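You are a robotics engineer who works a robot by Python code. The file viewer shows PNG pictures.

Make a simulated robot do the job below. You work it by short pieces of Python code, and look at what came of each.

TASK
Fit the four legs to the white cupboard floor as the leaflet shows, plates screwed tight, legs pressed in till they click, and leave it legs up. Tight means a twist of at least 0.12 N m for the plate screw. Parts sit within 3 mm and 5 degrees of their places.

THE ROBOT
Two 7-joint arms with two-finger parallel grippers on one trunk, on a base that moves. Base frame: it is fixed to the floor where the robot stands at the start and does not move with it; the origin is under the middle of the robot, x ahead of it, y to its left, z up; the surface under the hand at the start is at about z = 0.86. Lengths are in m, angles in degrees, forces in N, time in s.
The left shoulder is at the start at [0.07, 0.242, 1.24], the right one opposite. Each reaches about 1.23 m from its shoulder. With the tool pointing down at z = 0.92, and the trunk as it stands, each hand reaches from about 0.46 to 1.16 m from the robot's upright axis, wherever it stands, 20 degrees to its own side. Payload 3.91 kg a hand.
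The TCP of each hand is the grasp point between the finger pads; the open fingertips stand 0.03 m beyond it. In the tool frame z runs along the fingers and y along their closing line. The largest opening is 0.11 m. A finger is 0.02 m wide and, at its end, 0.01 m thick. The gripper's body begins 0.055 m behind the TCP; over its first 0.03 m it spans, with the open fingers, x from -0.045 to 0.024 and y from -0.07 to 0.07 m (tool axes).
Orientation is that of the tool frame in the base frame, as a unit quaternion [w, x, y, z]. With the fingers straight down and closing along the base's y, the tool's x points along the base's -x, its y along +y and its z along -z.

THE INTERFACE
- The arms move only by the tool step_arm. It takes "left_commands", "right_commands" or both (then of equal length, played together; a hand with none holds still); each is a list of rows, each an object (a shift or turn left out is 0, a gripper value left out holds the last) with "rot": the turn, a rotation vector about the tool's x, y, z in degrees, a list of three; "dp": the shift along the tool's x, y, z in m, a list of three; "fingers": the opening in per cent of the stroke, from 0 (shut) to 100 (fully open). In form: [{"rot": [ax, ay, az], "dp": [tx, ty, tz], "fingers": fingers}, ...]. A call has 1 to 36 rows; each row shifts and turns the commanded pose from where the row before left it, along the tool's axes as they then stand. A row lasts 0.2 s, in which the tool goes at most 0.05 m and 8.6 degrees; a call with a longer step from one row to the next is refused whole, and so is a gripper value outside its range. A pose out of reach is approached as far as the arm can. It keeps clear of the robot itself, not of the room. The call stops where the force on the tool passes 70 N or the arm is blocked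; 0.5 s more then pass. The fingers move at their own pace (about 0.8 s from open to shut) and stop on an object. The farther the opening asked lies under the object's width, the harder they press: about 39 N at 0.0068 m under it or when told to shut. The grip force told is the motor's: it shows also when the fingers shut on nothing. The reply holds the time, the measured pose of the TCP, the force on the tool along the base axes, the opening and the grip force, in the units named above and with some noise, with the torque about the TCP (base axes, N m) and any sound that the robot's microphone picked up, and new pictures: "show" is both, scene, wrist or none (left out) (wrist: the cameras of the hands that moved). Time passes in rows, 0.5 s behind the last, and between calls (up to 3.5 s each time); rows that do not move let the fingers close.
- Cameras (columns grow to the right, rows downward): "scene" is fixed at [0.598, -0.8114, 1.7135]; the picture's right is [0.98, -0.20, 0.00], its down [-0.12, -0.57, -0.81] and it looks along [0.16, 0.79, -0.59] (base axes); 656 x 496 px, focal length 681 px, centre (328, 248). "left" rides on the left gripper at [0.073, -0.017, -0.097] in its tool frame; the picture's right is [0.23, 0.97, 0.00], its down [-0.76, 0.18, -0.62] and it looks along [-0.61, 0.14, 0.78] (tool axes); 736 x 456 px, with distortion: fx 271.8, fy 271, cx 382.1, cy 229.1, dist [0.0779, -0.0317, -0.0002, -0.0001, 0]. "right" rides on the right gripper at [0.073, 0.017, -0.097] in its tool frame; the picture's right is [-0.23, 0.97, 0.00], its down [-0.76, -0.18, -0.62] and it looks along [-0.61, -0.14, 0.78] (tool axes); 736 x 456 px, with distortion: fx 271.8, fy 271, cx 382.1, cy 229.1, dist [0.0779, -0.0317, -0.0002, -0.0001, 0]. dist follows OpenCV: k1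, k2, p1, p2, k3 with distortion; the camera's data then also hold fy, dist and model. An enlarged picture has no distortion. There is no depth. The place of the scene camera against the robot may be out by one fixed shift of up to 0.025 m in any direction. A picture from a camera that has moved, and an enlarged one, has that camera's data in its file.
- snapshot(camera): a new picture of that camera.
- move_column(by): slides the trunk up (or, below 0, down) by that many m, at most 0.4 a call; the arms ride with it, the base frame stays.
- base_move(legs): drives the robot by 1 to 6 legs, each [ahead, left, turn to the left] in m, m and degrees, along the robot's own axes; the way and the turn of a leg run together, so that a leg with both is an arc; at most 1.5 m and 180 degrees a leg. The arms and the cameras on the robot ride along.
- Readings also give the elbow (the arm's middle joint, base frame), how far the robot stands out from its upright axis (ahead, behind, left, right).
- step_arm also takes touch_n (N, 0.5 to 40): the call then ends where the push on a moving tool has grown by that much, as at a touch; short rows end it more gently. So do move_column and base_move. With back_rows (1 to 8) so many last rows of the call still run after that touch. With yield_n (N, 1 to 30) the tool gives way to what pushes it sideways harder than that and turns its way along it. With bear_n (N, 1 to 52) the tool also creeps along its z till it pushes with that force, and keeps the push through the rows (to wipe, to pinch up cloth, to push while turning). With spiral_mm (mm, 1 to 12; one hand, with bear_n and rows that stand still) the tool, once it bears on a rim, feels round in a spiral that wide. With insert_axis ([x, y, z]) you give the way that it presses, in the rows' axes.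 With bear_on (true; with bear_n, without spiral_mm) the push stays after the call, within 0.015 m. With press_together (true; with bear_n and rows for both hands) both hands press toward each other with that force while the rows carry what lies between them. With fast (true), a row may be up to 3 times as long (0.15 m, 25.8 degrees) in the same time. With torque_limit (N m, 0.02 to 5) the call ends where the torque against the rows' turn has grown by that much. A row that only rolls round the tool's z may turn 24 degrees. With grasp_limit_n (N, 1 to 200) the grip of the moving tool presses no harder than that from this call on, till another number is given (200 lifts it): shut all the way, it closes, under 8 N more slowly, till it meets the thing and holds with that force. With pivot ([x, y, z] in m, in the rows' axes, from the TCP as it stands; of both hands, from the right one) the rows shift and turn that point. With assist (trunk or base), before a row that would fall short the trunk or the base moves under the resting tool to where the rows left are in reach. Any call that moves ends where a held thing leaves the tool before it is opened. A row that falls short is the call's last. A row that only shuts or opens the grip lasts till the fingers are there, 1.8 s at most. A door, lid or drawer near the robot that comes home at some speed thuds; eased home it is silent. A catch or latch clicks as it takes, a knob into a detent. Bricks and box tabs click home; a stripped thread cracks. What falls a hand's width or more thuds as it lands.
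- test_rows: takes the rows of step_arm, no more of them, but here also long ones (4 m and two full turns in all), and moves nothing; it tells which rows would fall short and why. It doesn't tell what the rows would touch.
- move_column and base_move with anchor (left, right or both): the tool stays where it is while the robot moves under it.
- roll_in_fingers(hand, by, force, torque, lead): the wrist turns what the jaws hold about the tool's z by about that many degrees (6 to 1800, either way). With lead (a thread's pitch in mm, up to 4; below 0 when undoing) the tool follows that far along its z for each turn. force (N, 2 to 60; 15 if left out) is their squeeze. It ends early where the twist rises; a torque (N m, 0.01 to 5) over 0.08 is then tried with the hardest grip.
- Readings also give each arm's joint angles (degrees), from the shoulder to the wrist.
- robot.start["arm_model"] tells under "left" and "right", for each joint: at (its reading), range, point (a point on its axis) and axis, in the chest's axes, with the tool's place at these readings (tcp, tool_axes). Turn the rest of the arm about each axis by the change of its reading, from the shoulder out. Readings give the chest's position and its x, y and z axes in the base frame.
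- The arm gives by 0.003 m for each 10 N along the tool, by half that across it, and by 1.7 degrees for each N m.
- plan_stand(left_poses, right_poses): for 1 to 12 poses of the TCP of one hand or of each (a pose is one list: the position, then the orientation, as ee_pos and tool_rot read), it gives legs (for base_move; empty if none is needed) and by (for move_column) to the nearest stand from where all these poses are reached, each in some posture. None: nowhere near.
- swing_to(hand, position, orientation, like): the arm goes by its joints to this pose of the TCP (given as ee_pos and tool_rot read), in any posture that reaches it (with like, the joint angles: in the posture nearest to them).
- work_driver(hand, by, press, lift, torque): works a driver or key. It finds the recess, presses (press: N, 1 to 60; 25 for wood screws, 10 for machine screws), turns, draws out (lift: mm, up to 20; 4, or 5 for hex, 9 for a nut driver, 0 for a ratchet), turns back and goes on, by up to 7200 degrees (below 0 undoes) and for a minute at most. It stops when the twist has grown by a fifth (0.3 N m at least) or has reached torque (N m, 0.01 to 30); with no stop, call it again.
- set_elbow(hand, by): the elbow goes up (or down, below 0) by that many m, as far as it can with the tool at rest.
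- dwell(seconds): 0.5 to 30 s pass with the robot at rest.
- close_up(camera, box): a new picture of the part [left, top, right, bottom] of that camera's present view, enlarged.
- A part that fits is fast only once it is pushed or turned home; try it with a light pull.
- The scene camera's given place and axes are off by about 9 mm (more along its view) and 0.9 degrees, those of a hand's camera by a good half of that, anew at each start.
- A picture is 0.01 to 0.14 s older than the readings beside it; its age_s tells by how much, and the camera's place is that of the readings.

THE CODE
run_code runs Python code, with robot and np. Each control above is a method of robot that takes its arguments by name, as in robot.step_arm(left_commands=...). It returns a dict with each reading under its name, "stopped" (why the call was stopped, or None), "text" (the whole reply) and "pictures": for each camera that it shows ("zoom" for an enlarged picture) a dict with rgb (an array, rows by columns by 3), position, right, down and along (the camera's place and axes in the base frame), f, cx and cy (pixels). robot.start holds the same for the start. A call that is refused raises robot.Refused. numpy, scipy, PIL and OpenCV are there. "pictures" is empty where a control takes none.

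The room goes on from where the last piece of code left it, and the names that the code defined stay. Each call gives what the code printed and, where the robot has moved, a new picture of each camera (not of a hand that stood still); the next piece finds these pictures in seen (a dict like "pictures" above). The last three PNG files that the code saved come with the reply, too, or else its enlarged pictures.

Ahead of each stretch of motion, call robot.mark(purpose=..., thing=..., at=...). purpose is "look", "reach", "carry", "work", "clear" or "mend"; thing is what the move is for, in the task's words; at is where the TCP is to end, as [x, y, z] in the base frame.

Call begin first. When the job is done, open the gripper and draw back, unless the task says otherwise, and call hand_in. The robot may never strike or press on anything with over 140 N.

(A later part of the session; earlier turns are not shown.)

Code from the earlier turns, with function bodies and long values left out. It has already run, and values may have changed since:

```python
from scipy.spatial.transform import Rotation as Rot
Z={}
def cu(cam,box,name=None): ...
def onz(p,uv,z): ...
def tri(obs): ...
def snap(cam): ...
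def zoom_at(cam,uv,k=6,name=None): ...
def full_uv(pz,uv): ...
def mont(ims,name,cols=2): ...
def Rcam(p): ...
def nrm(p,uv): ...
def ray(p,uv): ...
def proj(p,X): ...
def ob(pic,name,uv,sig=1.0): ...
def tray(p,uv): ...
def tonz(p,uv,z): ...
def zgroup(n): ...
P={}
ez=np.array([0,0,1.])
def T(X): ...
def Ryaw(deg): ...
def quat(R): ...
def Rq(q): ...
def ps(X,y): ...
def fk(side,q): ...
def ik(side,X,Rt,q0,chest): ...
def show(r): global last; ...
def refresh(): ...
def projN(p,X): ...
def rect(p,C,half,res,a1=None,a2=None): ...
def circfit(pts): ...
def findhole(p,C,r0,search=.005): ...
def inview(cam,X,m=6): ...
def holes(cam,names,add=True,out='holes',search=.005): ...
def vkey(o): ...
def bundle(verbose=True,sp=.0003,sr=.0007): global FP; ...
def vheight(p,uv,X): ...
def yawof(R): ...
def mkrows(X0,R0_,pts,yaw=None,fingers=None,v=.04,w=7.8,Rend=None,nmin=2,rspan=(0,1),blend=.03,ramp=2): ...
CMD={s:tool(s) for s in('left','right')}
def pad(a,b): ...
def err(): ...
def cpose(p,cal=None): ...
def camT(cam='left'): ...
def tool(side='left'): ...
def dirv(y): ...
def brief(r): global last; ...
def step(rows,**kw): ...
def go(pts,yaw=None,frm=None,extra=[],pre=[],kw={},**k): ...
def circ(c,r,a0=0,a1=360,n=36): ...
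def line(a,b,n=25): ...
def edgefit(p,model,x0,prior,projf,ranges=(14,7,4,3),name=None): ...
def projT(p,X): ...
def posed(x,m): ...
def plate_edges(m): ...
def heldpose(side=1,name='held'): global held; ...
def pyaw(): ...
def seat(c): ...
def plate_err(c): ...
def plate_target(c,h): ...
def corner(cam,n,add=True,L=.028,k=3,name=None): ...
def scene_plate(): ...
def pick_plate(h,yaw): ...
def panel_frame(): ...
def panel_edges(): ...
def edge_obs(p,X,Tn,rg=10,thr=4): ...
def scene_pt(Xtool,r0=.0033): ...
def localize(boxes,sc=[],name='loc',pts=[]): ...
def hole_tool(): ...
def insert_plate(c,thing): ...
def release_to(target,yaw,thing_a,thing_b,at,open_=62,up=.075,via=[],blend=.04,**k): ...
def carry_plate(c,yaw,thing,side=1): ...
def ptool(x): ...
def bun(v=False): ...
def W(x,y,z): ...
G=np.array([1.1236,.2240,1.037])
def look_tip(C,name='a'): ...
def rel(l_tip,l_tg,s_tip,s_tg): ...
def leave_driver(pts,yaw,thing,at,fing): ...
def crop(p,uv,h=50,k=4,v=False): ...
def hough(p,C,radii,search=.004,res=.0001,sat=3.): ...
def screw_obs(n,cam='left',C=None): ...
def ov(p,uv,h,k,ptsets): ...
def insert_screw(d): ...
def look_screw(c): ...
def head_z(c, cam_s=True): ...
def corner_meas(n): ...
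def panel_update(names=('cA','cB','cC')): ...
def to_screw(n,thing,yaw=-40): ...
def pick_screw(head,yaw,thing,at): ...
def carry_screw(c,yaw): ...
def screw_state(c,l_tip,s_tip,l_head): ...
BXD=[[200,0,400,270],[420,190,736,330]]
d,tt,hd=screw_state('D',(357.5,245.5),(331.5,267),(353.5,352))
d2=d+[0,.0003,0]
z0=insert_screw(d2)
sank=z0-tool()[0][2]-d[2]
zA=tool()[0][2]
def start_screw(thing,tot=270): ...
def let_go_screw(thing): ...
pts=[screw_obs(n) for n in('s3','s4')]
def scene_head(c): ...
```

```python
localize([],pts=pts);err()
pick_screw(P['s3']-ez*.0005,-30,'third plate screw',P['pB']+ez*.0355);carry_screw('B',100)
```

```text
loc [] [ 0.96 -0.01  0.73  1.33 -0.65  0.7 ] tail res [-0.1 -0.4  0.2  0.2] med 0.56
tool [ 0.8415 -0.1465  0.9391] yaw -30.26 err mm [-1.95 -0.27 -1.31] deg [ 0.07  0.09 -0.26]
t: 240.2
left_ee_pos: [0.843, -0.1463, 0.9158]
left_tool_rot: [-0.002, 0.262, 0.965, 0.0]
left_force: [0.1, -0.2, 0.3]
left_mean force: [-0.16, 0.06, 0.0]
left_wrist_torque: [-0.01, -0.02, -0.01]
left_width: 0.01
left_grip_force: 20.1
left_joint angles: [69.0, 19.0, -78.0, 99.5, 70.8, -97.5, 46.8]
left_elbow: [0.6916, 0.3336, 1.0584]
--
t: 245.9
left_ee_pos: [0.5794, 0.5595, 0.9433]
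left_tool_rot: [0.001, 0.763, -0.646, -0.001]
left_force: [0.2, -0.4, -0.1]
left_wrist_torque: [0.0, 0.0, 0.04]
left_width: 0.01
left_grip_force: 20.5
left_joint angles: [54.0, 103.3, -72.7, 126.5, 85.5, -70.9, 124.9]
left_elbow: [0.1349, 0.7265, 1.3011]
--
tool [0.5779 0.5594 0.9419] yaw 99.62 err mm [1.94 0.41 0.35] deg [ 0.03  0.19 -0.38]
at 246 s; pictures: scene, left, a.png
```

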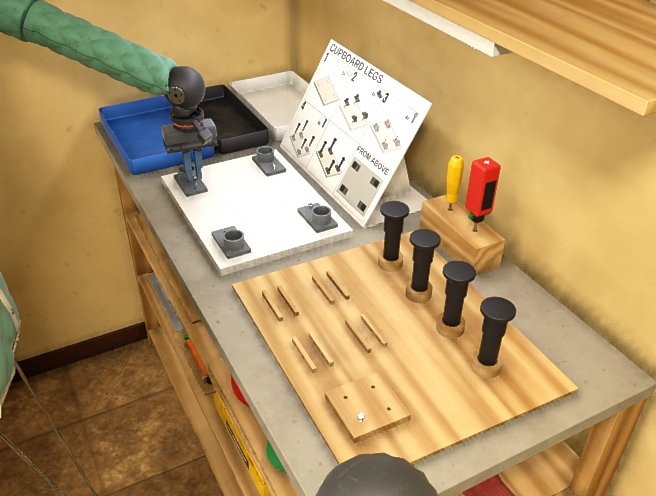

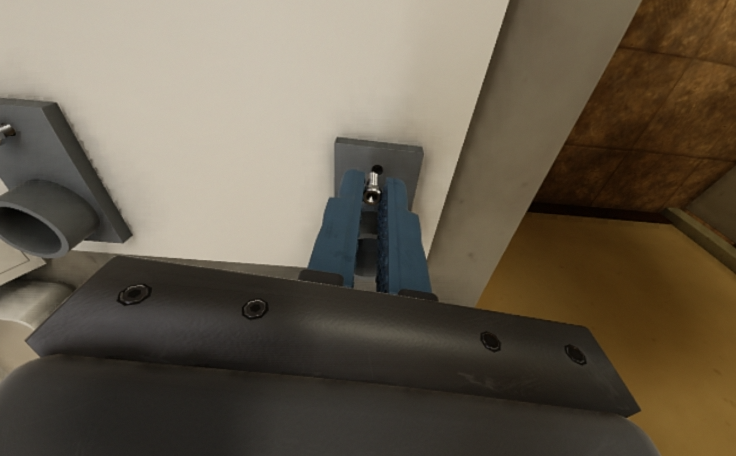

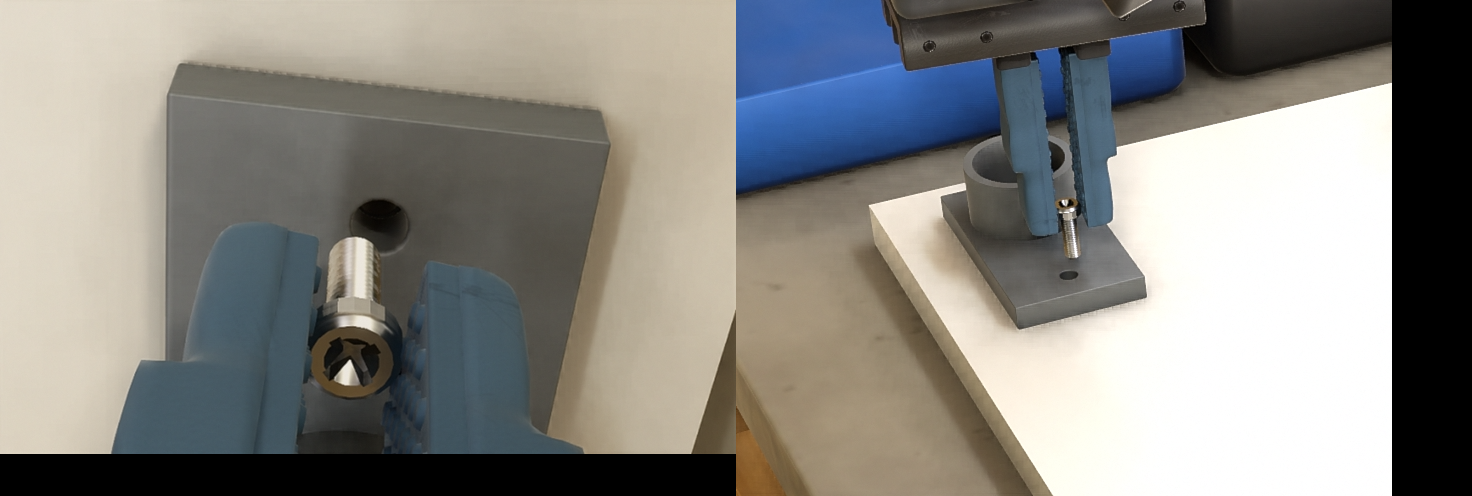

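```python
panel_update();BXB=[[60,150,330,290],[400,0,600,300]]
localize(BXB);err()
d,tt,hd=screw_state('B',(355.5,256.5),(337.5,256.5),(352,363))
mont([scene_head('C'),scene_head('D')],'c')
```

```text
edges 50 of 50 median px 0.0 inl 1.0
edges 50 of 50 median px 0.01 inl 1.0
edges 50 of 50 median px 0.0 inl 1.0
panel shift mm [0.13 0.13] deg -0.15 res [0.1  0.07 0.09]
loc [65, 57] [-0.81  0.25 -0.69 -0.16  0.12  0.74] tail res [] med 0.04
tool [0.5787 0.5595 0.9426] yaw 99.59 err mm [2.76 0.51 1.05] deg [ 0.03  0.23 -0.41]
hole vs model [-0.4 -0.5  0. ] 0.58 [ 0.  -0.1  0. ] 0.72
tip in tool [-0.72 -0.6  47.14] [0.0003 0.0003] head [-1.19  0.14 24.14] tip-hole [2.88 1.47 7.41]
crop origin 241 178 scale 3
crop origin 280 184 scale 6
C head above plate (scene) 11.53 side [-0.07  0.01] 0.56
crop origin 288 212 scale 4
D head above plate (scene) 12.53 side [ 1.09 -0.13] 0.39
crop origin 289 213 scale 4
at 246 s; pictures: loc.png, b.png, c.png
```

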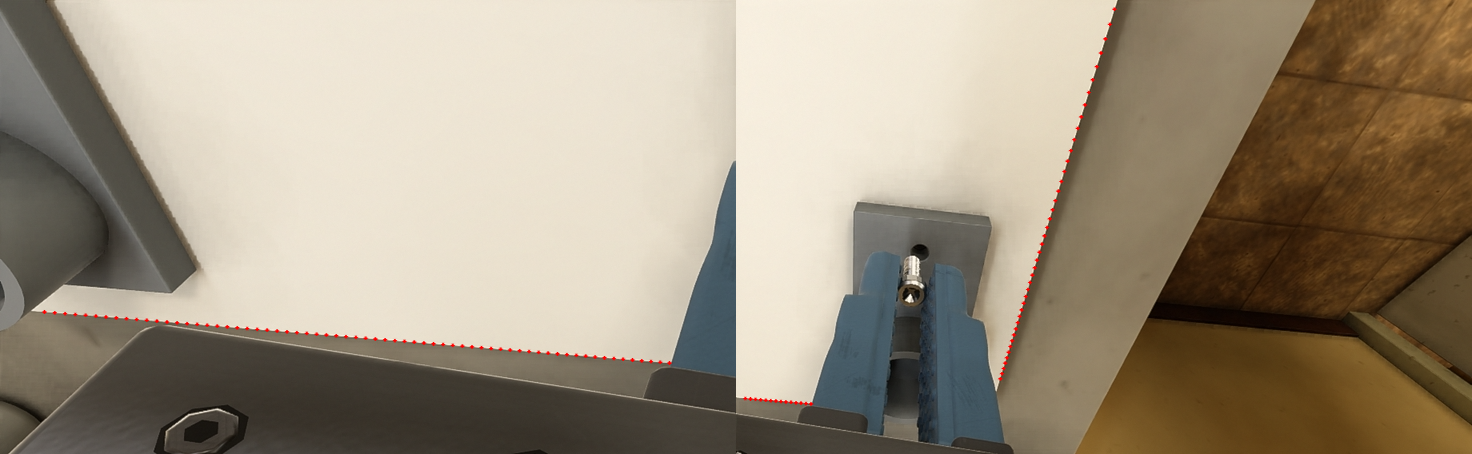

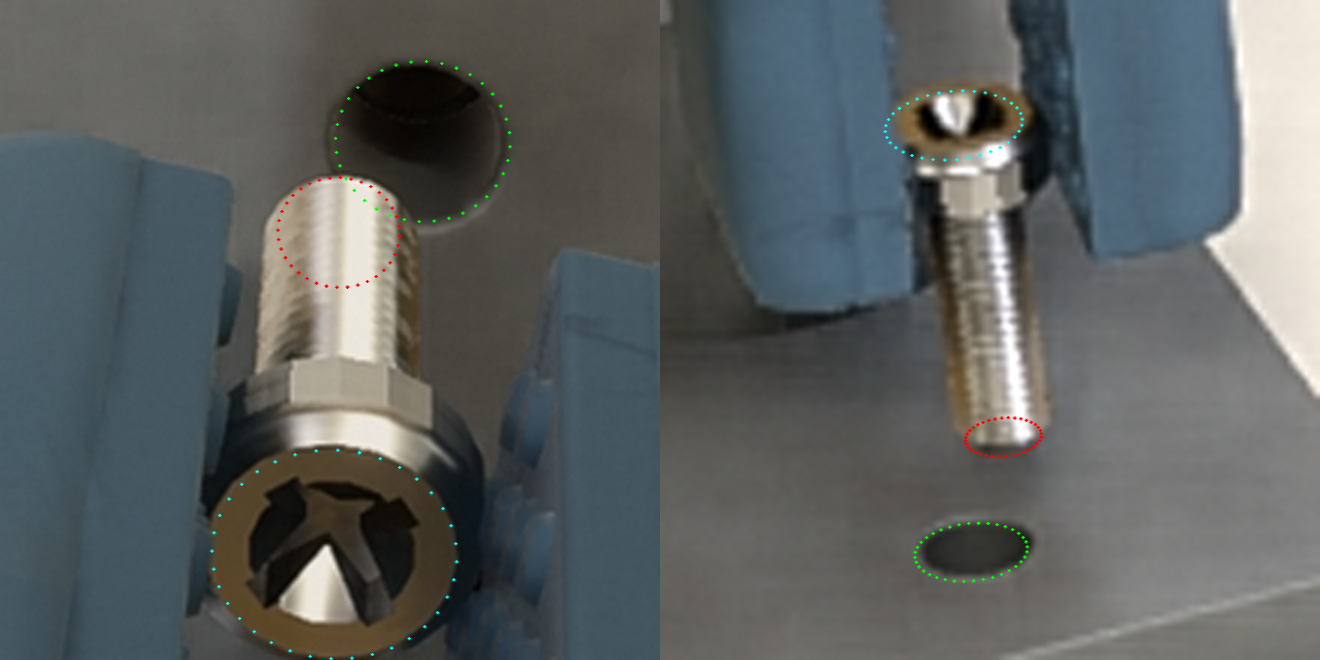

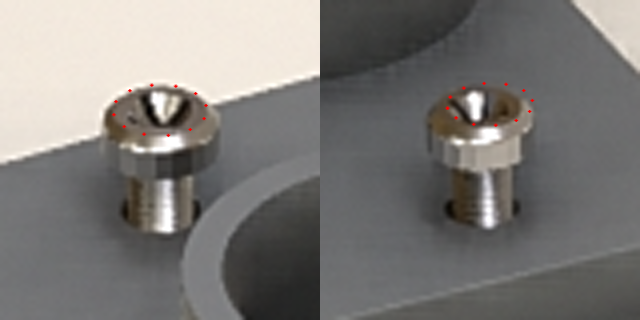

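```python
d2=d-[.00025,.00025,0]
z0=insert_screw(d2);localize(BXB);err();sank=z0-tool()[0][2]-d[2];print('sank',sank*1000);head_z('B');zA=tool()[0][2]
def start_screw(thing,piv,tot=270):
    X,R=CMD['left'];piv=np.array([piv[0],piv[1],0.])
    robot.mark(purpose='work',thing=thing,at=(X-ez*.001).tolist())
    a=np.array([8,16]+[22]*10+[16,8],float);a*=tot/a.sum()
    try: step([{'rot':[0,0,float(x)]} for x in a],bear_n=3,torque_limit=0.15,pivot=piv.tolist())
    except robot.Refused as e:
        print('refused',e);step([{'rot':[0,0,tot/32]}]*32,bear_n=3,torque_limit=0.15,pivot=piv.tolist())
    R2=CMD['left'][1];CMD['left']=(X+R@piv-R2@piv,R2);refresh()
if sank>.008:
    start_screw('third plate screw',[-.0007,0]);localize([[100,20,400,270],[400,100,736,280]]);err();print((zA-tool()[0][2])*1000);head_z('B');look_screw('B')
```

```text
t: 248.5
left_ee_pos: [0.5775, 0.5585, 0.9242]
left_tool_rot: [0.001, 0.763, -0.646, -0.002]
left_force: [1.1, 1.0, 2.3]
left_wrist_torque: [0.06, 0.0, 0.0]
left_width: 0.01
left_grip_force: 20.2
left_joint angles: [52.8, 102.8, -73.9, 126.4, 83.9, -69.0, 125.5]
left_elbow: [0.1408, 0.73, 1.2968]
stopped in row 10 (left hand): the force on the tool changed by as much as was asked; the commanded pose now lies on the row's line, as far along as the tool got
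--
loc [18, 53] [ -5.4    2.87   0.24 -10.83  18.54  18.35] tail res [] med 0.09
tool [0.5779 0.5631 0.9265] yaw 99.39 err mm [4.55 5.38 2.29] deg [ 0.06  1.82 -0.62]
sank 8.741160675858396
B head above plate mm 7.75 side off [1.94 0.74] 0.34
t: 252.4
left_ee_pos: [0.5779, 0.5603, 0.9228]
left_tool_rot: [0.001, 0.997, 0.083, -0.003]
left_force: [1.0, 1.5, 0.9]
left_wrist_torque: [0.01, -0.01, -0.02]
left_width: 0.01
left_grip_force: 20.2
left_joint angles: [40.0, 103.8, -63.3, 126.1, 85.4, -65.7, -144.5]
left_elbow: [0.1496, 0.7239, 1.3224]
--
loc [59, 63] [ 0.83 -0.72 -0.24  0.36 -0.07  0.24] tail res [] med 0.09
tool [0.5765 0.5596 0.9224] yaw -170.6 err mm [ 2.58  1.01 -1.83] deg [-0.2   0.44 -0.6 ]
4.116496883848297
B head above plate mm 12.74 side off [-0.15  0.45] 0.55
at 252 s; pictures: scene, left, loc.png, a.png
```

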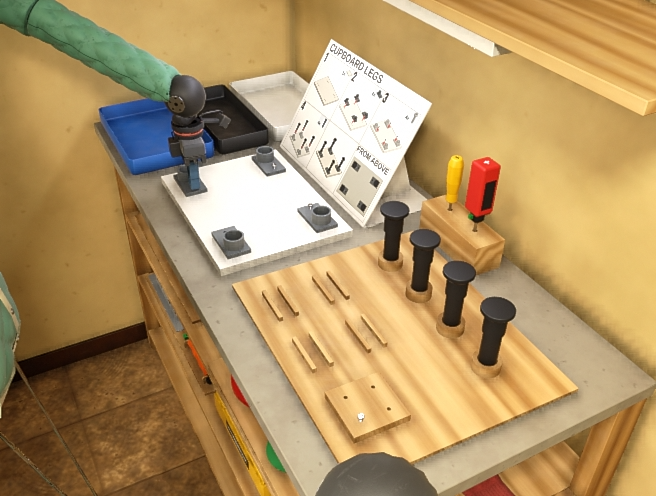

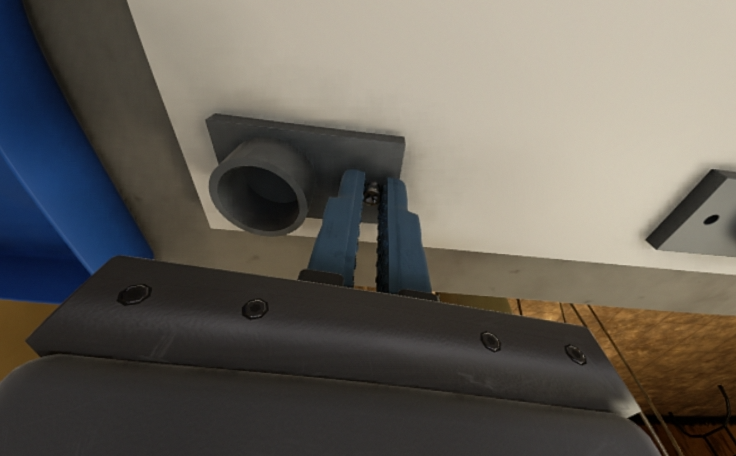

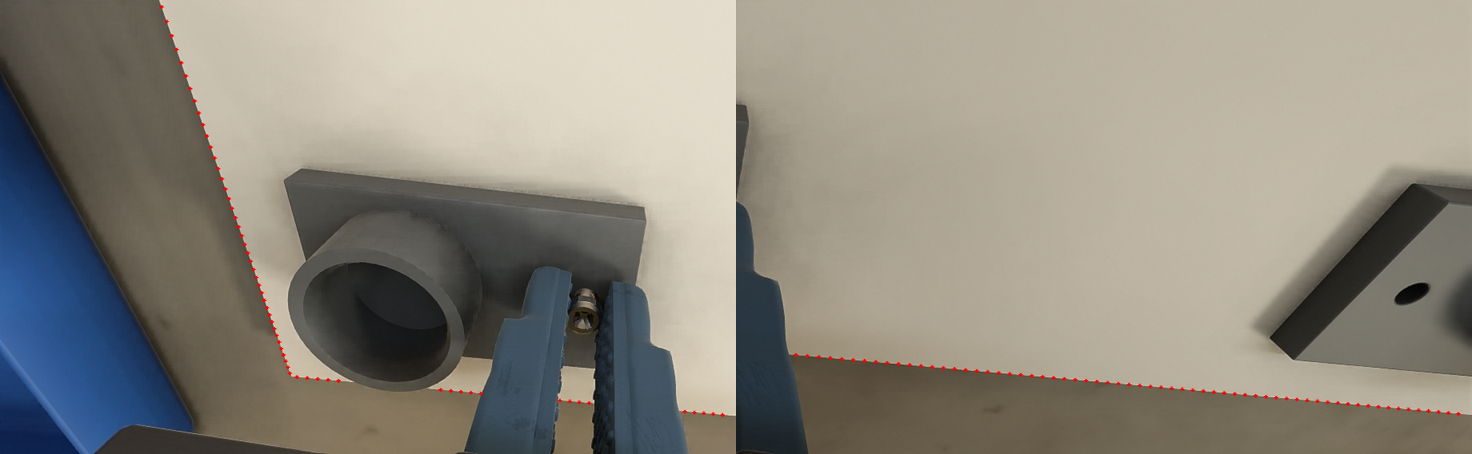

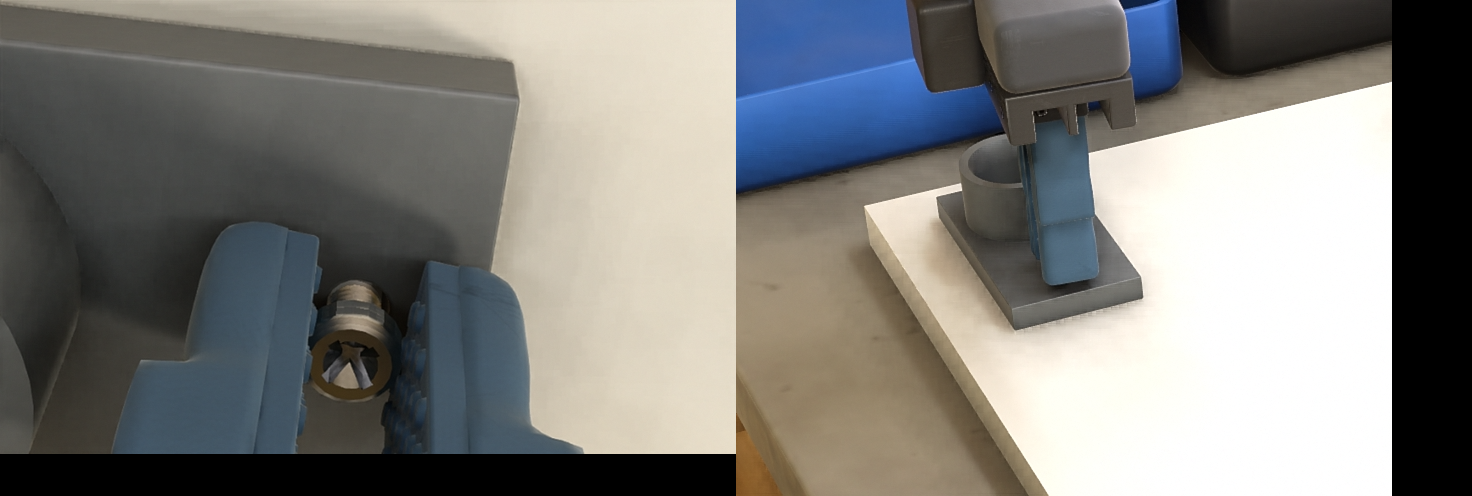

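```python
let_go_screw('third plate screw');to_screw('s4','fourth plate screw',-30)
screw_obs.ims=[];pts=[screw_obs('s4')];localize([],pts=pts);err();mont(screw_obs.ims,'a',1)
```

```text
t: 253.5
left_ee_pos: [0.5759, 0.5594, 0.9214]
left_tool_rot: [0.001, 0.997, 0.083, -0.003]
left_force: [-0.4, -0.1, -0.3]
left_mean force: [0.0, 0.3, 0.12]
left_wrist_torque: [-0.04, -0.02, -0.04]
left_width: 0.02
left_grip_force: 0.1
left_joint angles: [39.9, 103.9, -63.5, 126.2, 85.4, -65.6, -144.5]
left_elbow: [0.1495, 0.7269, 1.3268]
--
t: 258.7
left_ee_pos: [0.7962, -0.1623, 0.9402]
left_tool_rot: [-0.002, 0.262, 0.965, -0.002]
left_force: [0.3, 0.7, 0.0]
left_wrist_torque: [0.0, 0.01, -0.01]
left_width: 0.0269
left_grip_force: 0.0
left_joint angles: [71.8, 18.8, -80.7, 105.2, 74.0, -97.2, 53.5]
left_elbow: [0.6989, 0.3345, 1.0788]
--
tool [ 0.7936 -0.1624  0.9386] yaw -30.47 err mm [-1.75 -3.15 -1.79] deg [ 0.03  0.23 -0.47]
s4 [-1.4 -0.4  0. ] 0.61
loc [] [ 0.87  1.11 -0.08 -0.03 -0.17 -1.4 ] tail res [ 0.1 -0. ] med 0.42
tool [ 0.7946 -0.1619  0.9394] yaw -30.42 err mm [-0.7  -2.6  -1.03] deg [-0.02  0.24 -0.42]
at 259 s; pictures: scene, left, a.png
```

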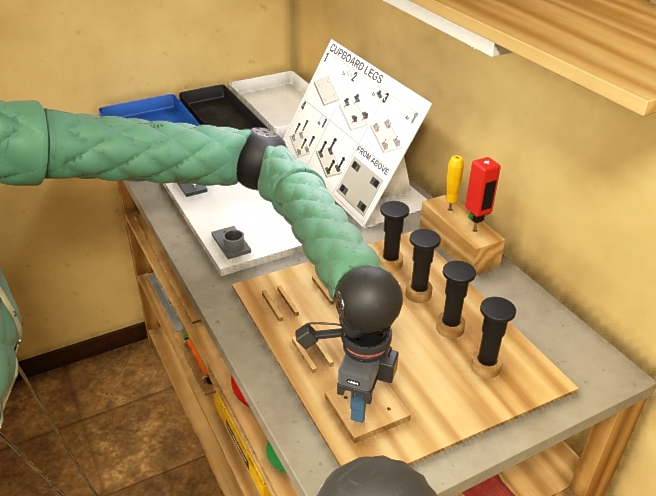

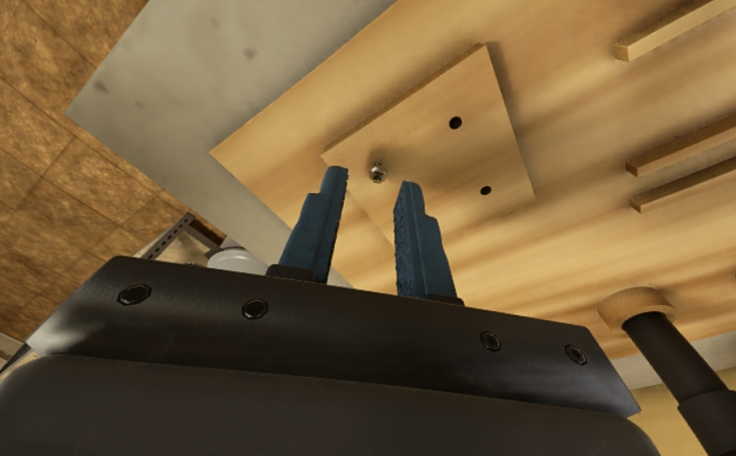

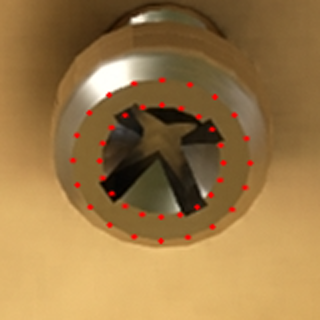

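```python
pick_screw(P['s4']-ez*.001,-30,'fourth plate screw',P['pA']+ez*.0355);carry_screw('A',85)
```

```text
t: 261.7
left_ee_pos: [0.7961, -0.1558, 0.9162]
left_tool_rot: [-0.002, 0.262, 0.965, -0.001]
left_force: [0.4, -4.1, 0.3]
left_mean force: [0.1, -0.18, -0.03]
left_wrist_torque: [-0.13, 0.01, 0.0]
left_width: 0.0096
left_grip_force: 20.4
left_joint angles: [70.4, 19.4, -81.5, 105.1, 72.3, -96.0, 52.9]
left_elbow: [0.6932, 0.3392, 1.0698]
--
t: 266.3
left_ee_pos: [0.6352, 0.3757, 0.941]
left_tool_rot: [-0.002, -0.674, 0.739, -0.001]
left_force: [0.5, 0.5, 0.3]
left_wrist_torque: [0.0, -0.02, -0.02]
left_width: 0.0096
left_grip_force: 20.7
left_joint angles: [53.7, 84.3, -66.5, 133.7, 78.8, -83.0, 133.9]
left_elbow: [0.2775, 0.7281, 1.1995]
--
tool [0.6331 0.3752 0.9407] yaw 84.6 err mm [ 1.86  4.07 -0.88] deg [ 0.05  0.21 -0.4 ]
at 266 s; pictures: scene, left, a.png
```

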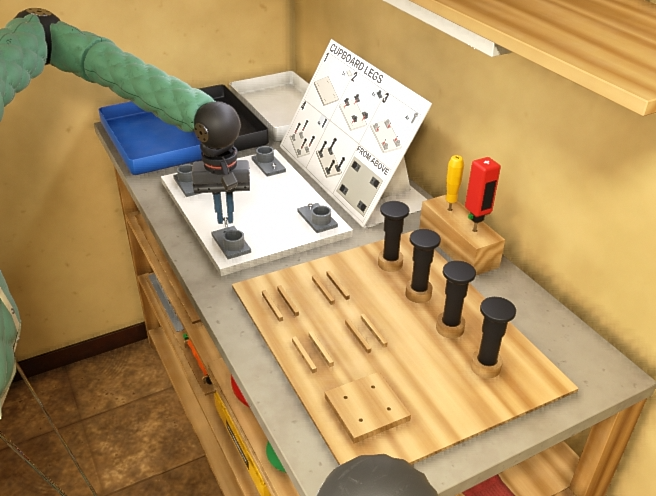

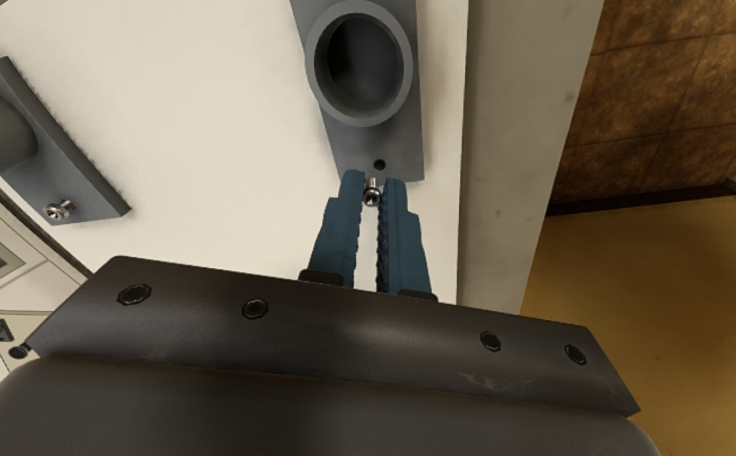

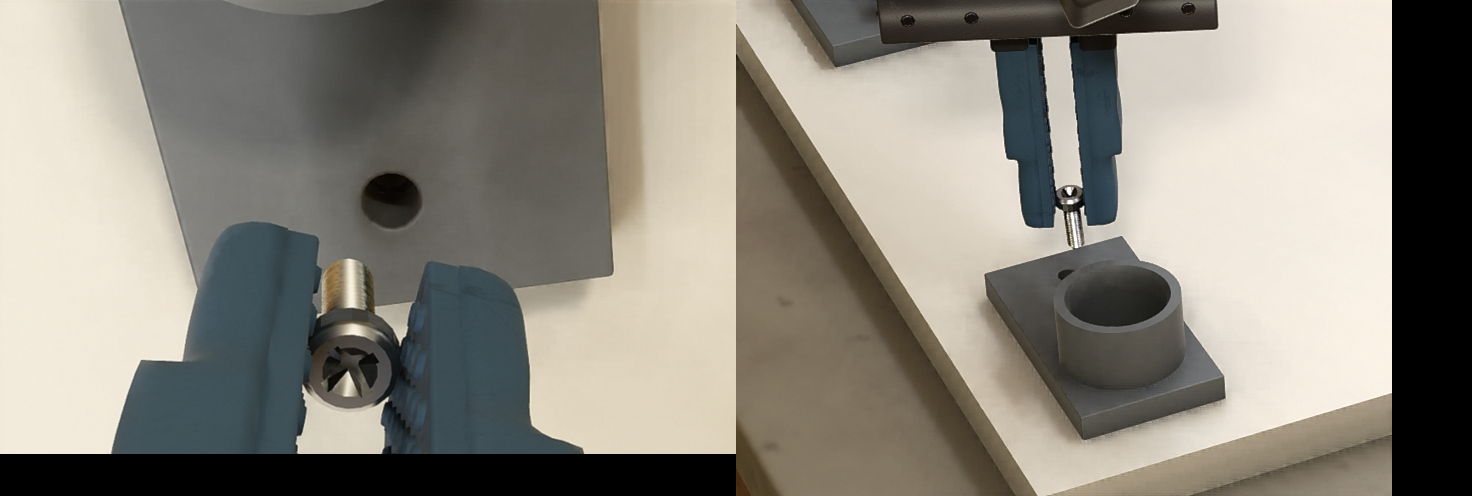

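```python
panel_update(('cA','cB','cC'));BXA=[[0,170,120,290],[420,0,560,300]]
H=P['pA'];hl,s=hough(Z['lt'],H,[.00357],.003);print((hl-H)*1000,s)
localize([[420,0,560,300]],pts=[(Z['lt'],np.array([391.5,200.5]),H)]);err()
d,tt,hd=screw_state('A',(349,278),(340.5,244.5),(349.5,372.5))
X,R=tool();hw,e=tri([(Z['lt'],(349.5,372.5)),(Z['st'],(333.5,191.5))]);print('head tri',R.T@(hw-X)*1000,e)
mont([scene_head('B')],'c',1)
```

```text
edges 50 of 50 median px 0.0 inl 1.0
edges 50 of 50 median px 0.0 inl 1.0
edges 50 of 50 median px 0.0 inl 1.0
panel shift mm [-0.02 -0.16] deg -0.07 res [0.08 0.13 0.08]
[-1.3  0.2  0. ] 0.8385224135270477
loc [58] [-0.78  0.46 -0.4   4.   -0.21 -0.65] tail res [-4. -0.] med 0.06
tool [0.6339 0.375  0.941 ] yaw 84.62 err mm [ 2.7   3.9  -0.58] deg [-0.17  0.14 -0.38]
hole vs model [-0.4 -0.1  0. ] 0.84 [0.  0.1 0. ] 0.41
tip in tool [-2.59 -0.98 44.89] [0.0003 0.0003] head [-1.   -0.08 21.89] tip-hole [4.29 6.7  8.03]
crop origin 234 201 scale 3
crop origin 283 171 scale 6
head tri [-0.4243 -0.4385 20.9937] [0.0003 0.0003]
B head above plate (scene) 10.41 side [-2.42 -0.05] 0.17
crop origin 287 213 scale 4
at 266 s; pictures: loc.png, b.png, c.png
```

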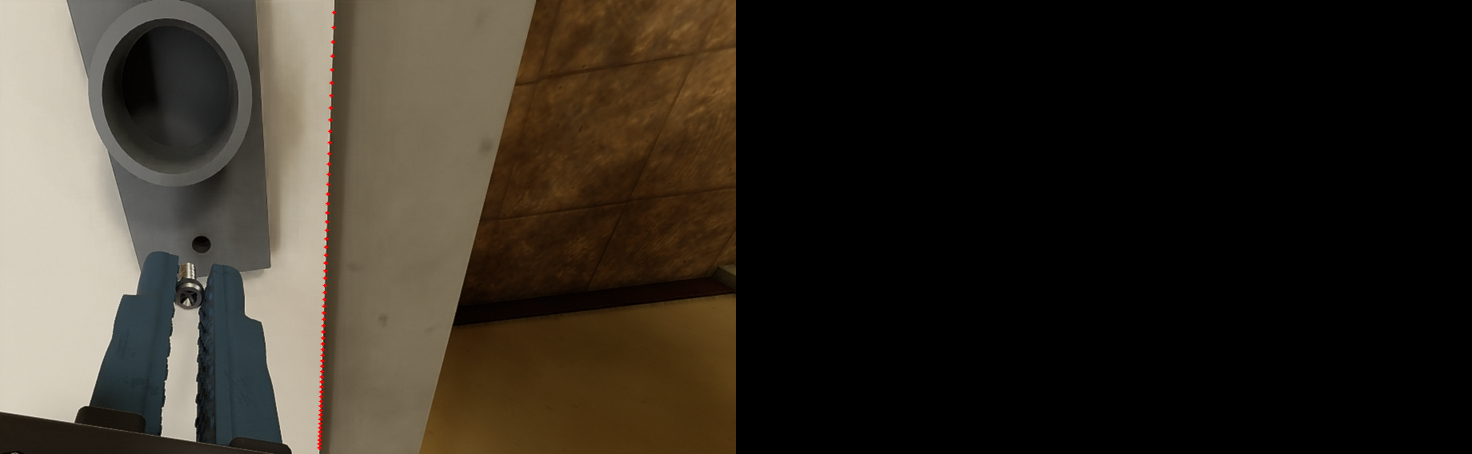

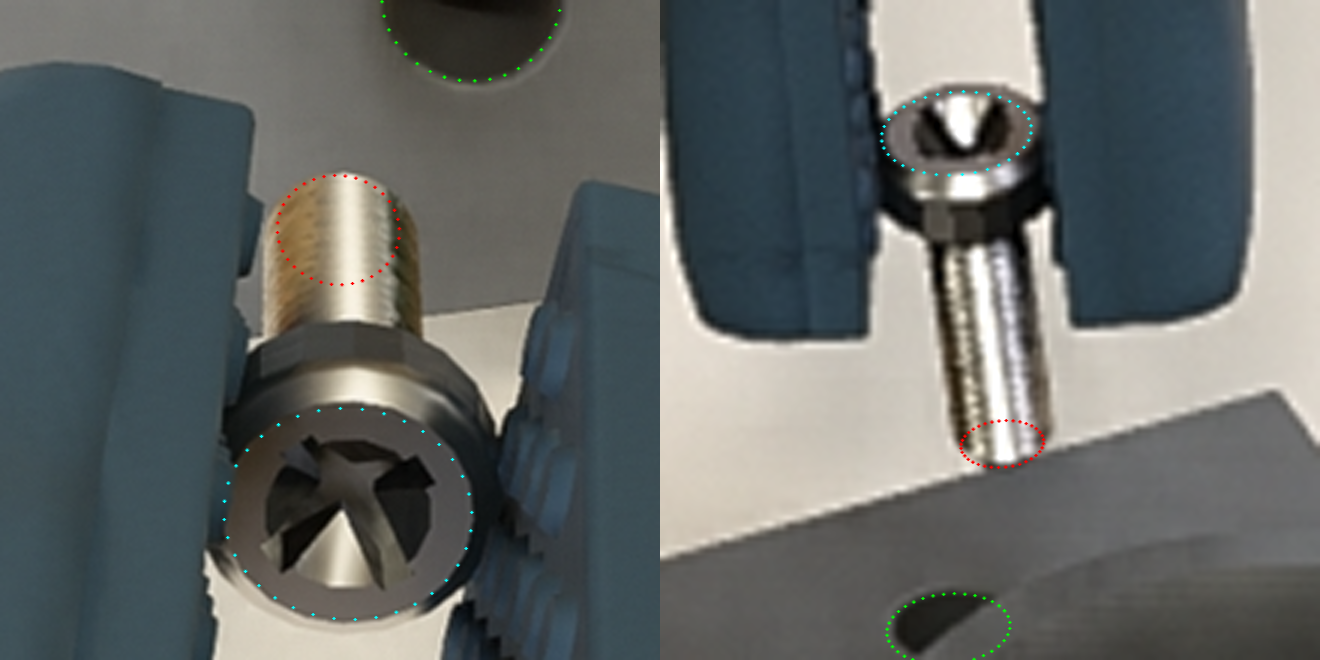

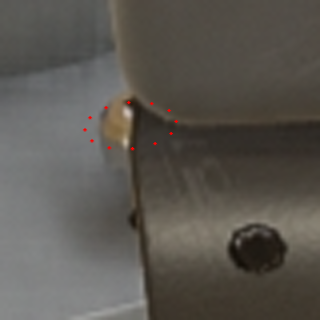

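```python
hd=np.array([-.0006,-.0002,.0213]);ax=(tt-hd)/np.linalg.norm(tt-hd);X,R=tool();Rc=CMD['left'][1]
aw=R@ax;rv=np.cross(aw,-ez);dR=Rot.from_rotvec(rv/np.linalg.norm(rv)*np.arcsin(np.linalg.norm(rv))).as_matrix()
dX=-d+ez*.004+R@tt-dR@R@tt
go([CMD['left'][0]+dX],None,Rend=dR@Rc,nmin=4)
refresh();err();look_screw('A')
localize([[420,0,560,300]]);hl,s=hough(Z['lt'],P['pA'],[.00357],.003);X,R=tool();print((hl-P['pA'])*1000,s,'tip-hole',(X+R@tt-hl)*1000)
mont([ov(Z['lt'],(355,290),110,3,[(projN(Z['lt'],circ(hl,.00357)[0]),(0,255,0))]),ov(Z['st'],(330,245),55,6,[(projN(Z['st'],circ(X+R@tt,.0024)[0]),(255,0,0))])],'b')
```

```text
t: 267.8
left_ee_pos: [0.6311, 0.3719, 0.9387]
left_tool_rot: [-0.04, -0.672, 0.739, -0.015]
left_force: [-0.1, -0.1, -0.4]
left_wrist_torque: [0.03, 0.0, 0.0]
left_width: 0.0096
left_grip_force: 20.9
left_joint angles: [53.2, 84.8, -66.3, 132.6, 83.3, -80.7, 131.8]
left_elbow: [0.2716, 0.7268, 1.202]
--
tool [0.6293 0.3709 0.9374] yaw 84.52 err mm [ 0.61  3.04 -0.24] deg [ 0.2   0.14 -0.42]
loc [55] [-1.15  0.83 -0.28  0.93 -1.3  -0.02] tail res [] med 0.01
[-0.8  0.4  0. ] 0.41073192899239647 tip-hole [-0.3805 -0.4937  4.911 ]
crop origin 245 180 scale 3
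crop origin 275 190 scale 6
at 268 s; pictures: scene, left, a.png, loc.png, b.png
```

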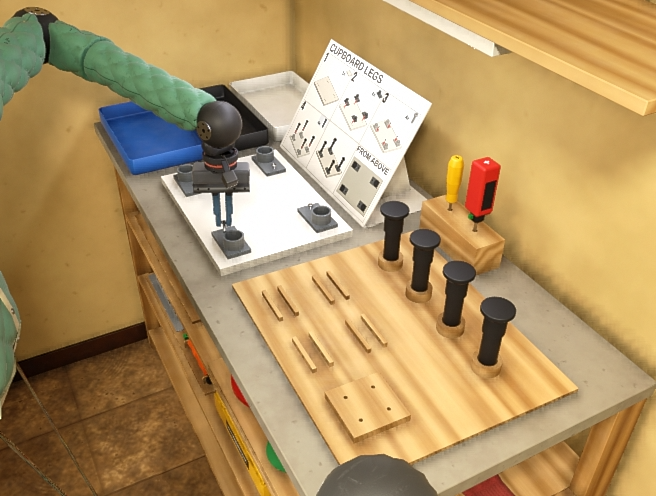

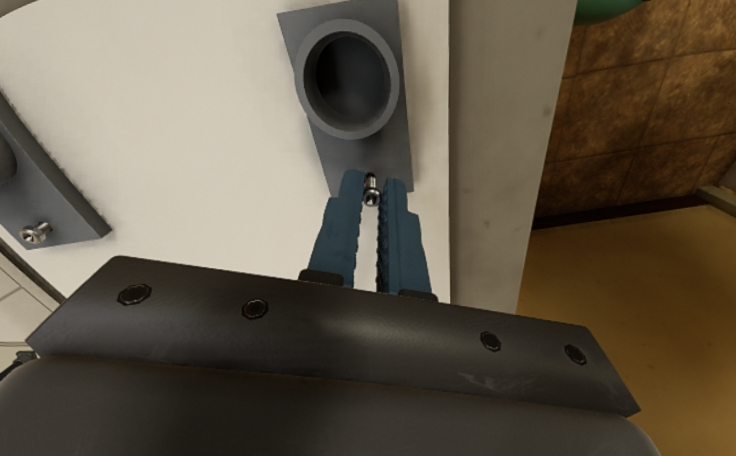

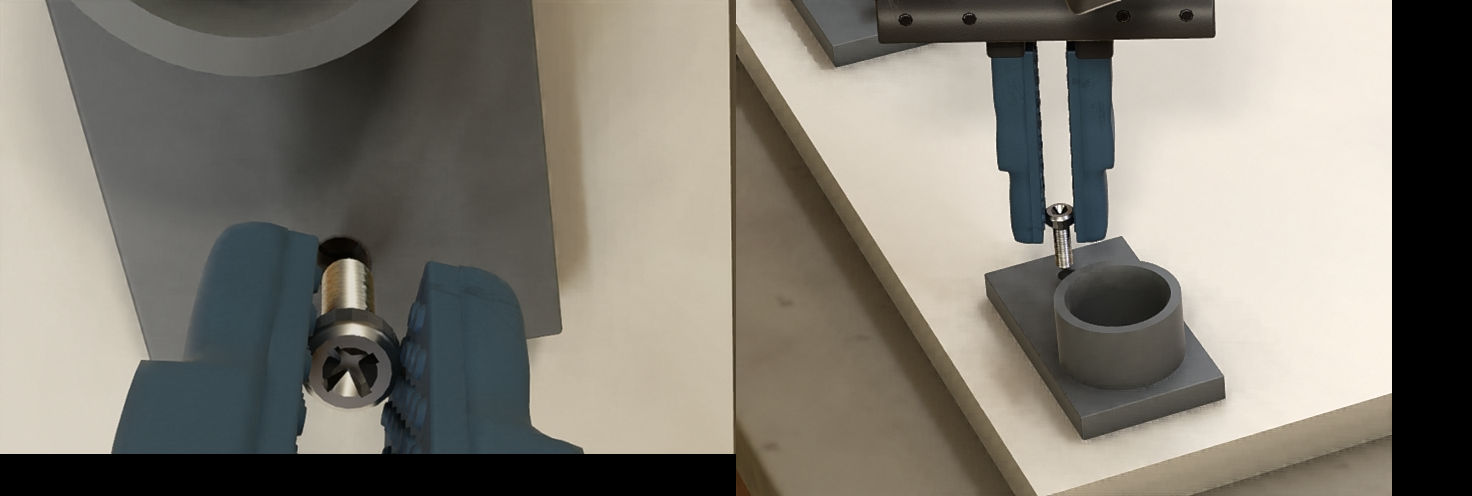

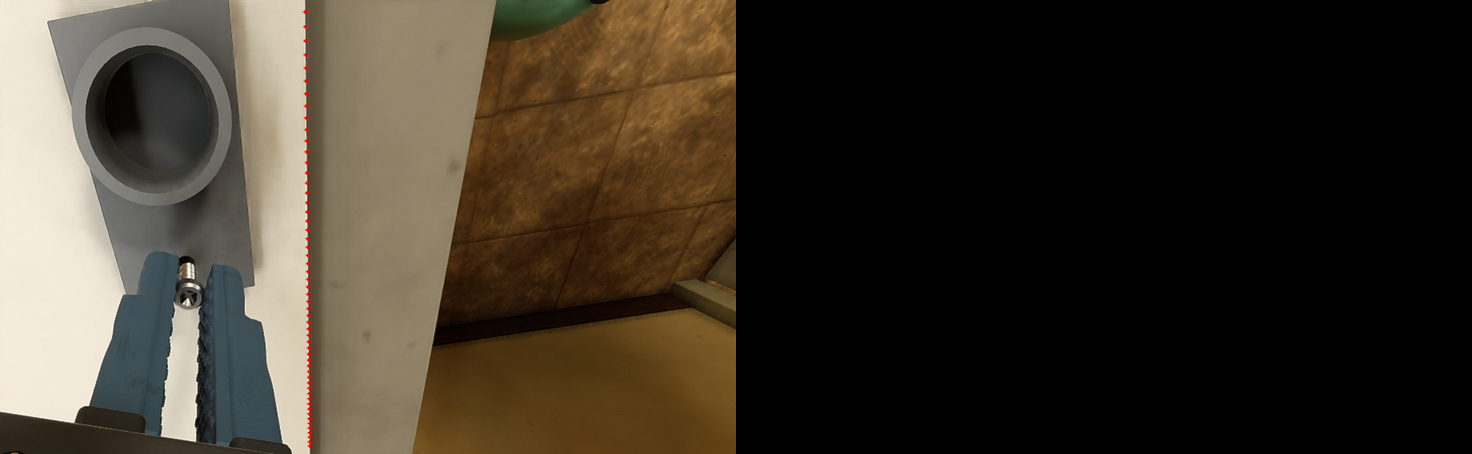

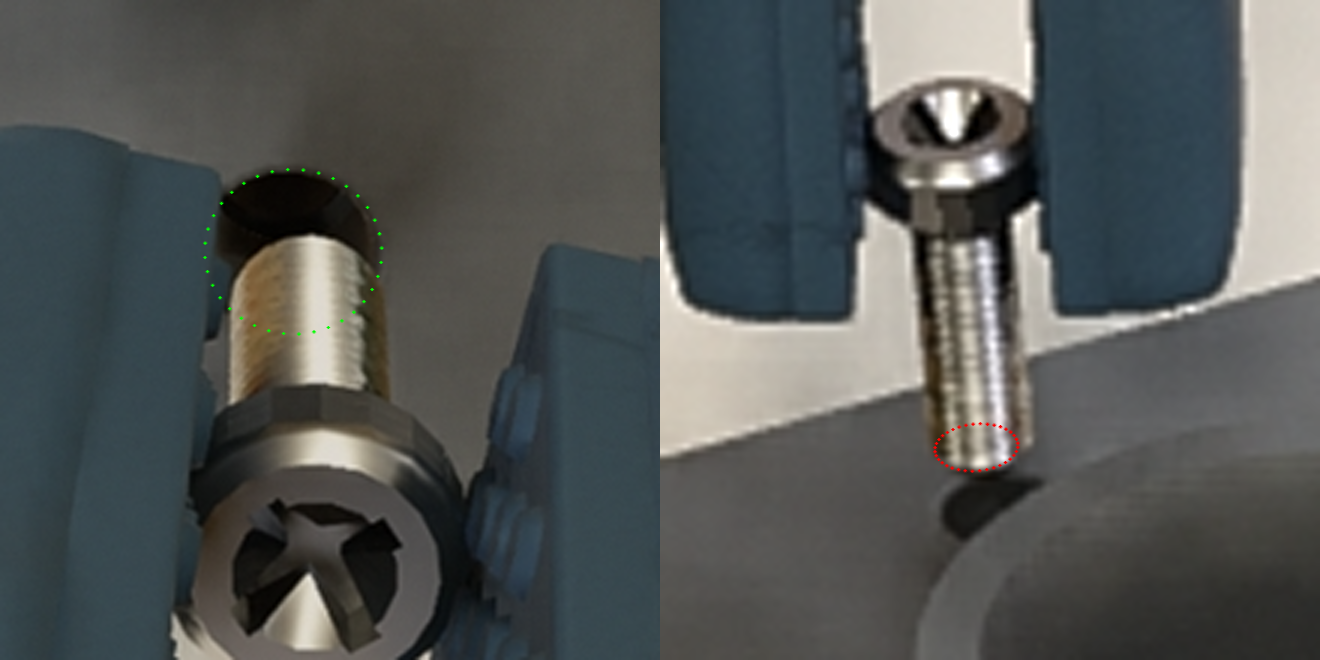

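```python
d=X+R@tt-hl
z0=insert_screw(d);zA=(tool()[0][2]+last['left_ee_pos'][2])/2;sank=z0-zA-d[2];print('sank',sank*1000)
if sank>.008:
    X,R=CMD['left'];axc=R.T@(-ez);piv=hd+ax*.003
    robot.mark(purpose='work',thing='fourth plate screw',at=(X-ez*.001).tolist())
    step([{'rot':(axc*a).tolist()} for a in [4]+[8.4]*29+[4]],bear_n=3,torque_limit=0.15,pivot=piv.tolist())
    R2=CMD['left'][1];CMD['left']=(X+R@piv-R2@piv,R2);refresh();err()
look_screw('A')
```

```text
t: 270.0
left_ee_pos: [0.6328, 0.3728, 0.9238]
left_tool_rot: [-0.04, -0.672, 0.739, -0.014]
left_force: [0.6, 0.3, 0.9]
left_wrist_torque: [0.01, -0.02, 0.01]
left_width: 0.0096
left_grip_force: 20.3
left_joint angles: [52.0, 84.4, -66.9, 132.1, 82.0, -79.6, 131.7]
left_elbow: [0.2764, 0.7279, 1.1985]
stopped in row 8 (left hand): the force on the tool changed by as much as was asked; the commanded pose now lies on the row's line, as far along as the tool got
--
sank 9.266815415583496
t: 276.6
left_ee_pos: [0.6314, 0.3712, 0.9225]
left_tool_rot: [0.011, 0.993, 0.113, 0.041]
left_force: [-1.0, 2.3, 2.8]
left_wrist_torque: [0.1, 0.0, 0.01]
left_width: 0.0096
left_grip_force: 20.0
left_joint angles: [49.3, 85.5, -65.5, 135.3, 72.8, -77.1, -116.2]
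left_elbow: [0.2653, 0.729, 1.2029]
--
tool [0.63   0.3714 0.9218] yaw -167.26 err mm [ 2.66  3.89 -1.97] deg [ 0.01  0.2  -0.6 ]
at 277 s; pictures: scene, left, a.png
```

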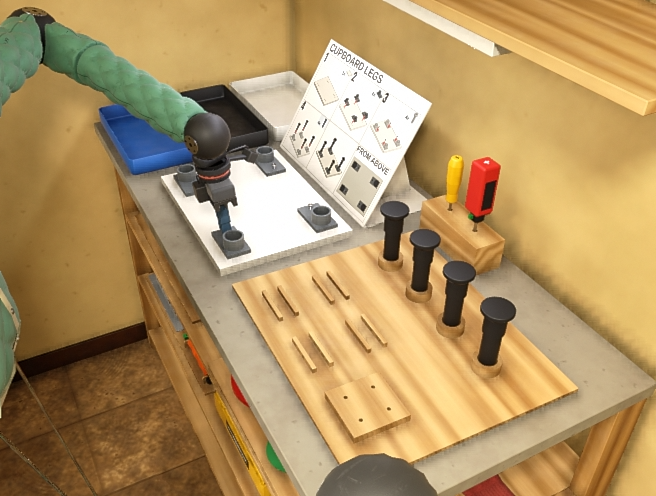

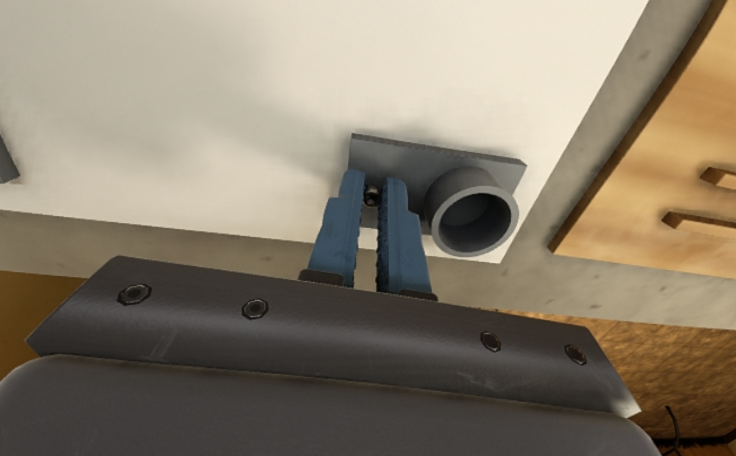

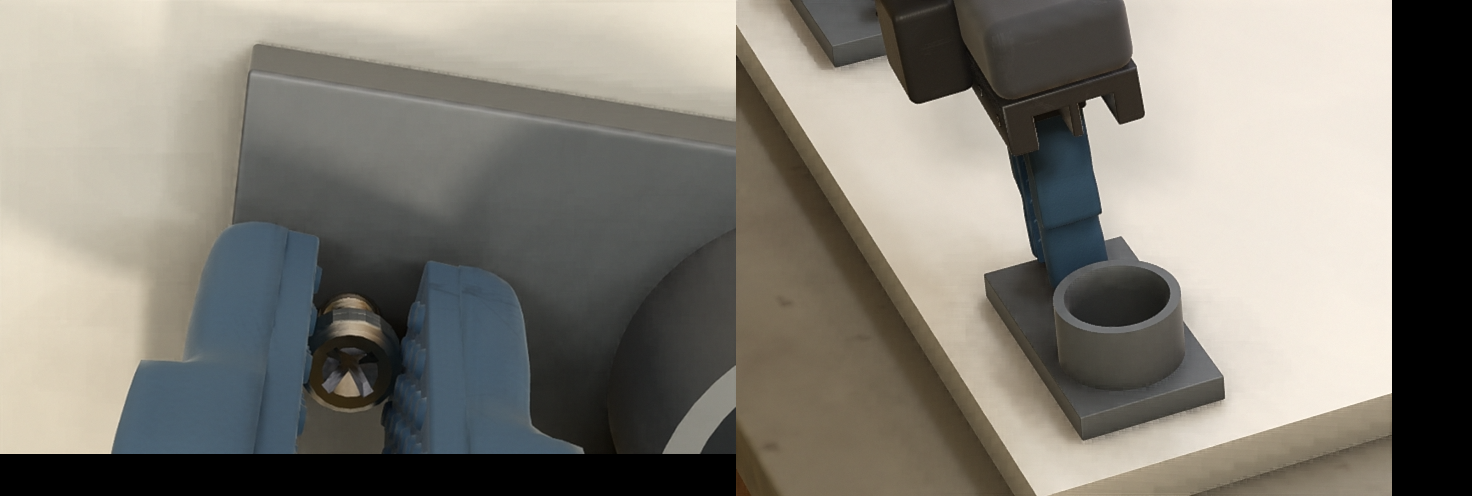

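```python
let_go_screw('fourth plate screw');refresh();localize([[0,150,330,290],[480,20,680,280]],name='loc');err()
X,R=tool();CMD['left']=(X,R)
robot.mark(purpose='reach',thing='electric driver',at=G.tolist())
rows,_,_=mkrows(X,R,[X+ez*.09,W(.89,-.02,1.08),W(1.075,-.093,1.08)],15.5,blend=.05,rspan=(.03,.85),w=8.4)
Xc,Rc=X,R
for w in rows:
    if Xc[2]>.965: w['fingers']=60;break
    Xc=Xc+Rc@np.array(w['dp']);Rc=Rc@Rot.from_rotvec(w['rot'],degrees=True).as_matrix()
print(len(rows));step(rows);refresh();err()
zoom_at('left',(361,200),6,'L6dz');cu('scene',[440,150,525,240],'S6dr')
panel_update();mont([scene_head(c) for c in 'ABCD'],'c',4)
```

```text
t: 277.5
left_ee_pos: [0.6315, 0.371, 0.9225]
left_tool_rot: [0.011, 0.993, 0.111, 0.04]
left_force: [-0.7, -0.3, -0.5]
left_mean force: [-0.36, 0.16, 0.05]
left_wrist_torque: [0.03, 0.0, 0.02]
left_width: 0.02
left_grip_force: 0.0
left_joint angles: [49.3, 85.4, -65.5, 135.3, 72.9, -77.2, -116.4]
left_elbow: [0.2704, 0.7308, 1.1996]
--
loc [45, 62] [-0.11 -0.36 -0.34 -0.24  1.28  1.5 ] tail res [] med 0.03
tool [0.6303 0.371  0.9222] yaw -167.33 err mm [2.98 3.5  0.91] deg [-0.03  0.33 -0.66]
29
t: 284.4
left_ee_pos: [1.0607, 0.2086, 1.0804]
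left_tool_rot: [0.0, -0.136, 0.991, 0.0]
left_force: [0.1, 0.4, -0.1]
left_wrist_torque: [-0.01, 0.01, -0.01]
left_width: 0.0661
left_grip_force: 0.1
left_joint angles: [80.0, 37.2, -69.2, 79.0, 78.8, -102.4, 54.7]
left_elbow: [0.6483, 0.49, 1.1745]
--
tool [1.0588 0.2089 1.0798] yaw 15.54 err mm [-0.22  2.   -0.23] deg [ 0.16 -0.05  0.04]
edges 50 of 50 median px 0.0 inl 1.0
edges 50 of 50 median px 0.01 inl 1.0
edges 50 of 50 median px 0.01 inl 1.0
panel shift mm [-0.22 -0.31] deg -0.08 res [0.11 0.1  0.12]
A head above plate (scene) 12.21 side [ 0.09 -0.  ] 0.63
crop origin 290 212 scale 4
B head above plate (scene) 12.18 side [0.01 0.  ] 0.42
crop origin 289 213 scale 4
C head above plate (scene) 11.52 side [-0.17  0.03] 0.56
crop origin 287 212 scale 4
D head above plate (scene) 12.11 side [-0.02  0.  ] 0.4
crop origin 287 213 scale 4
at 284 s; pictures: scene, left, L6dz.png, S6dr.png, c.png
```

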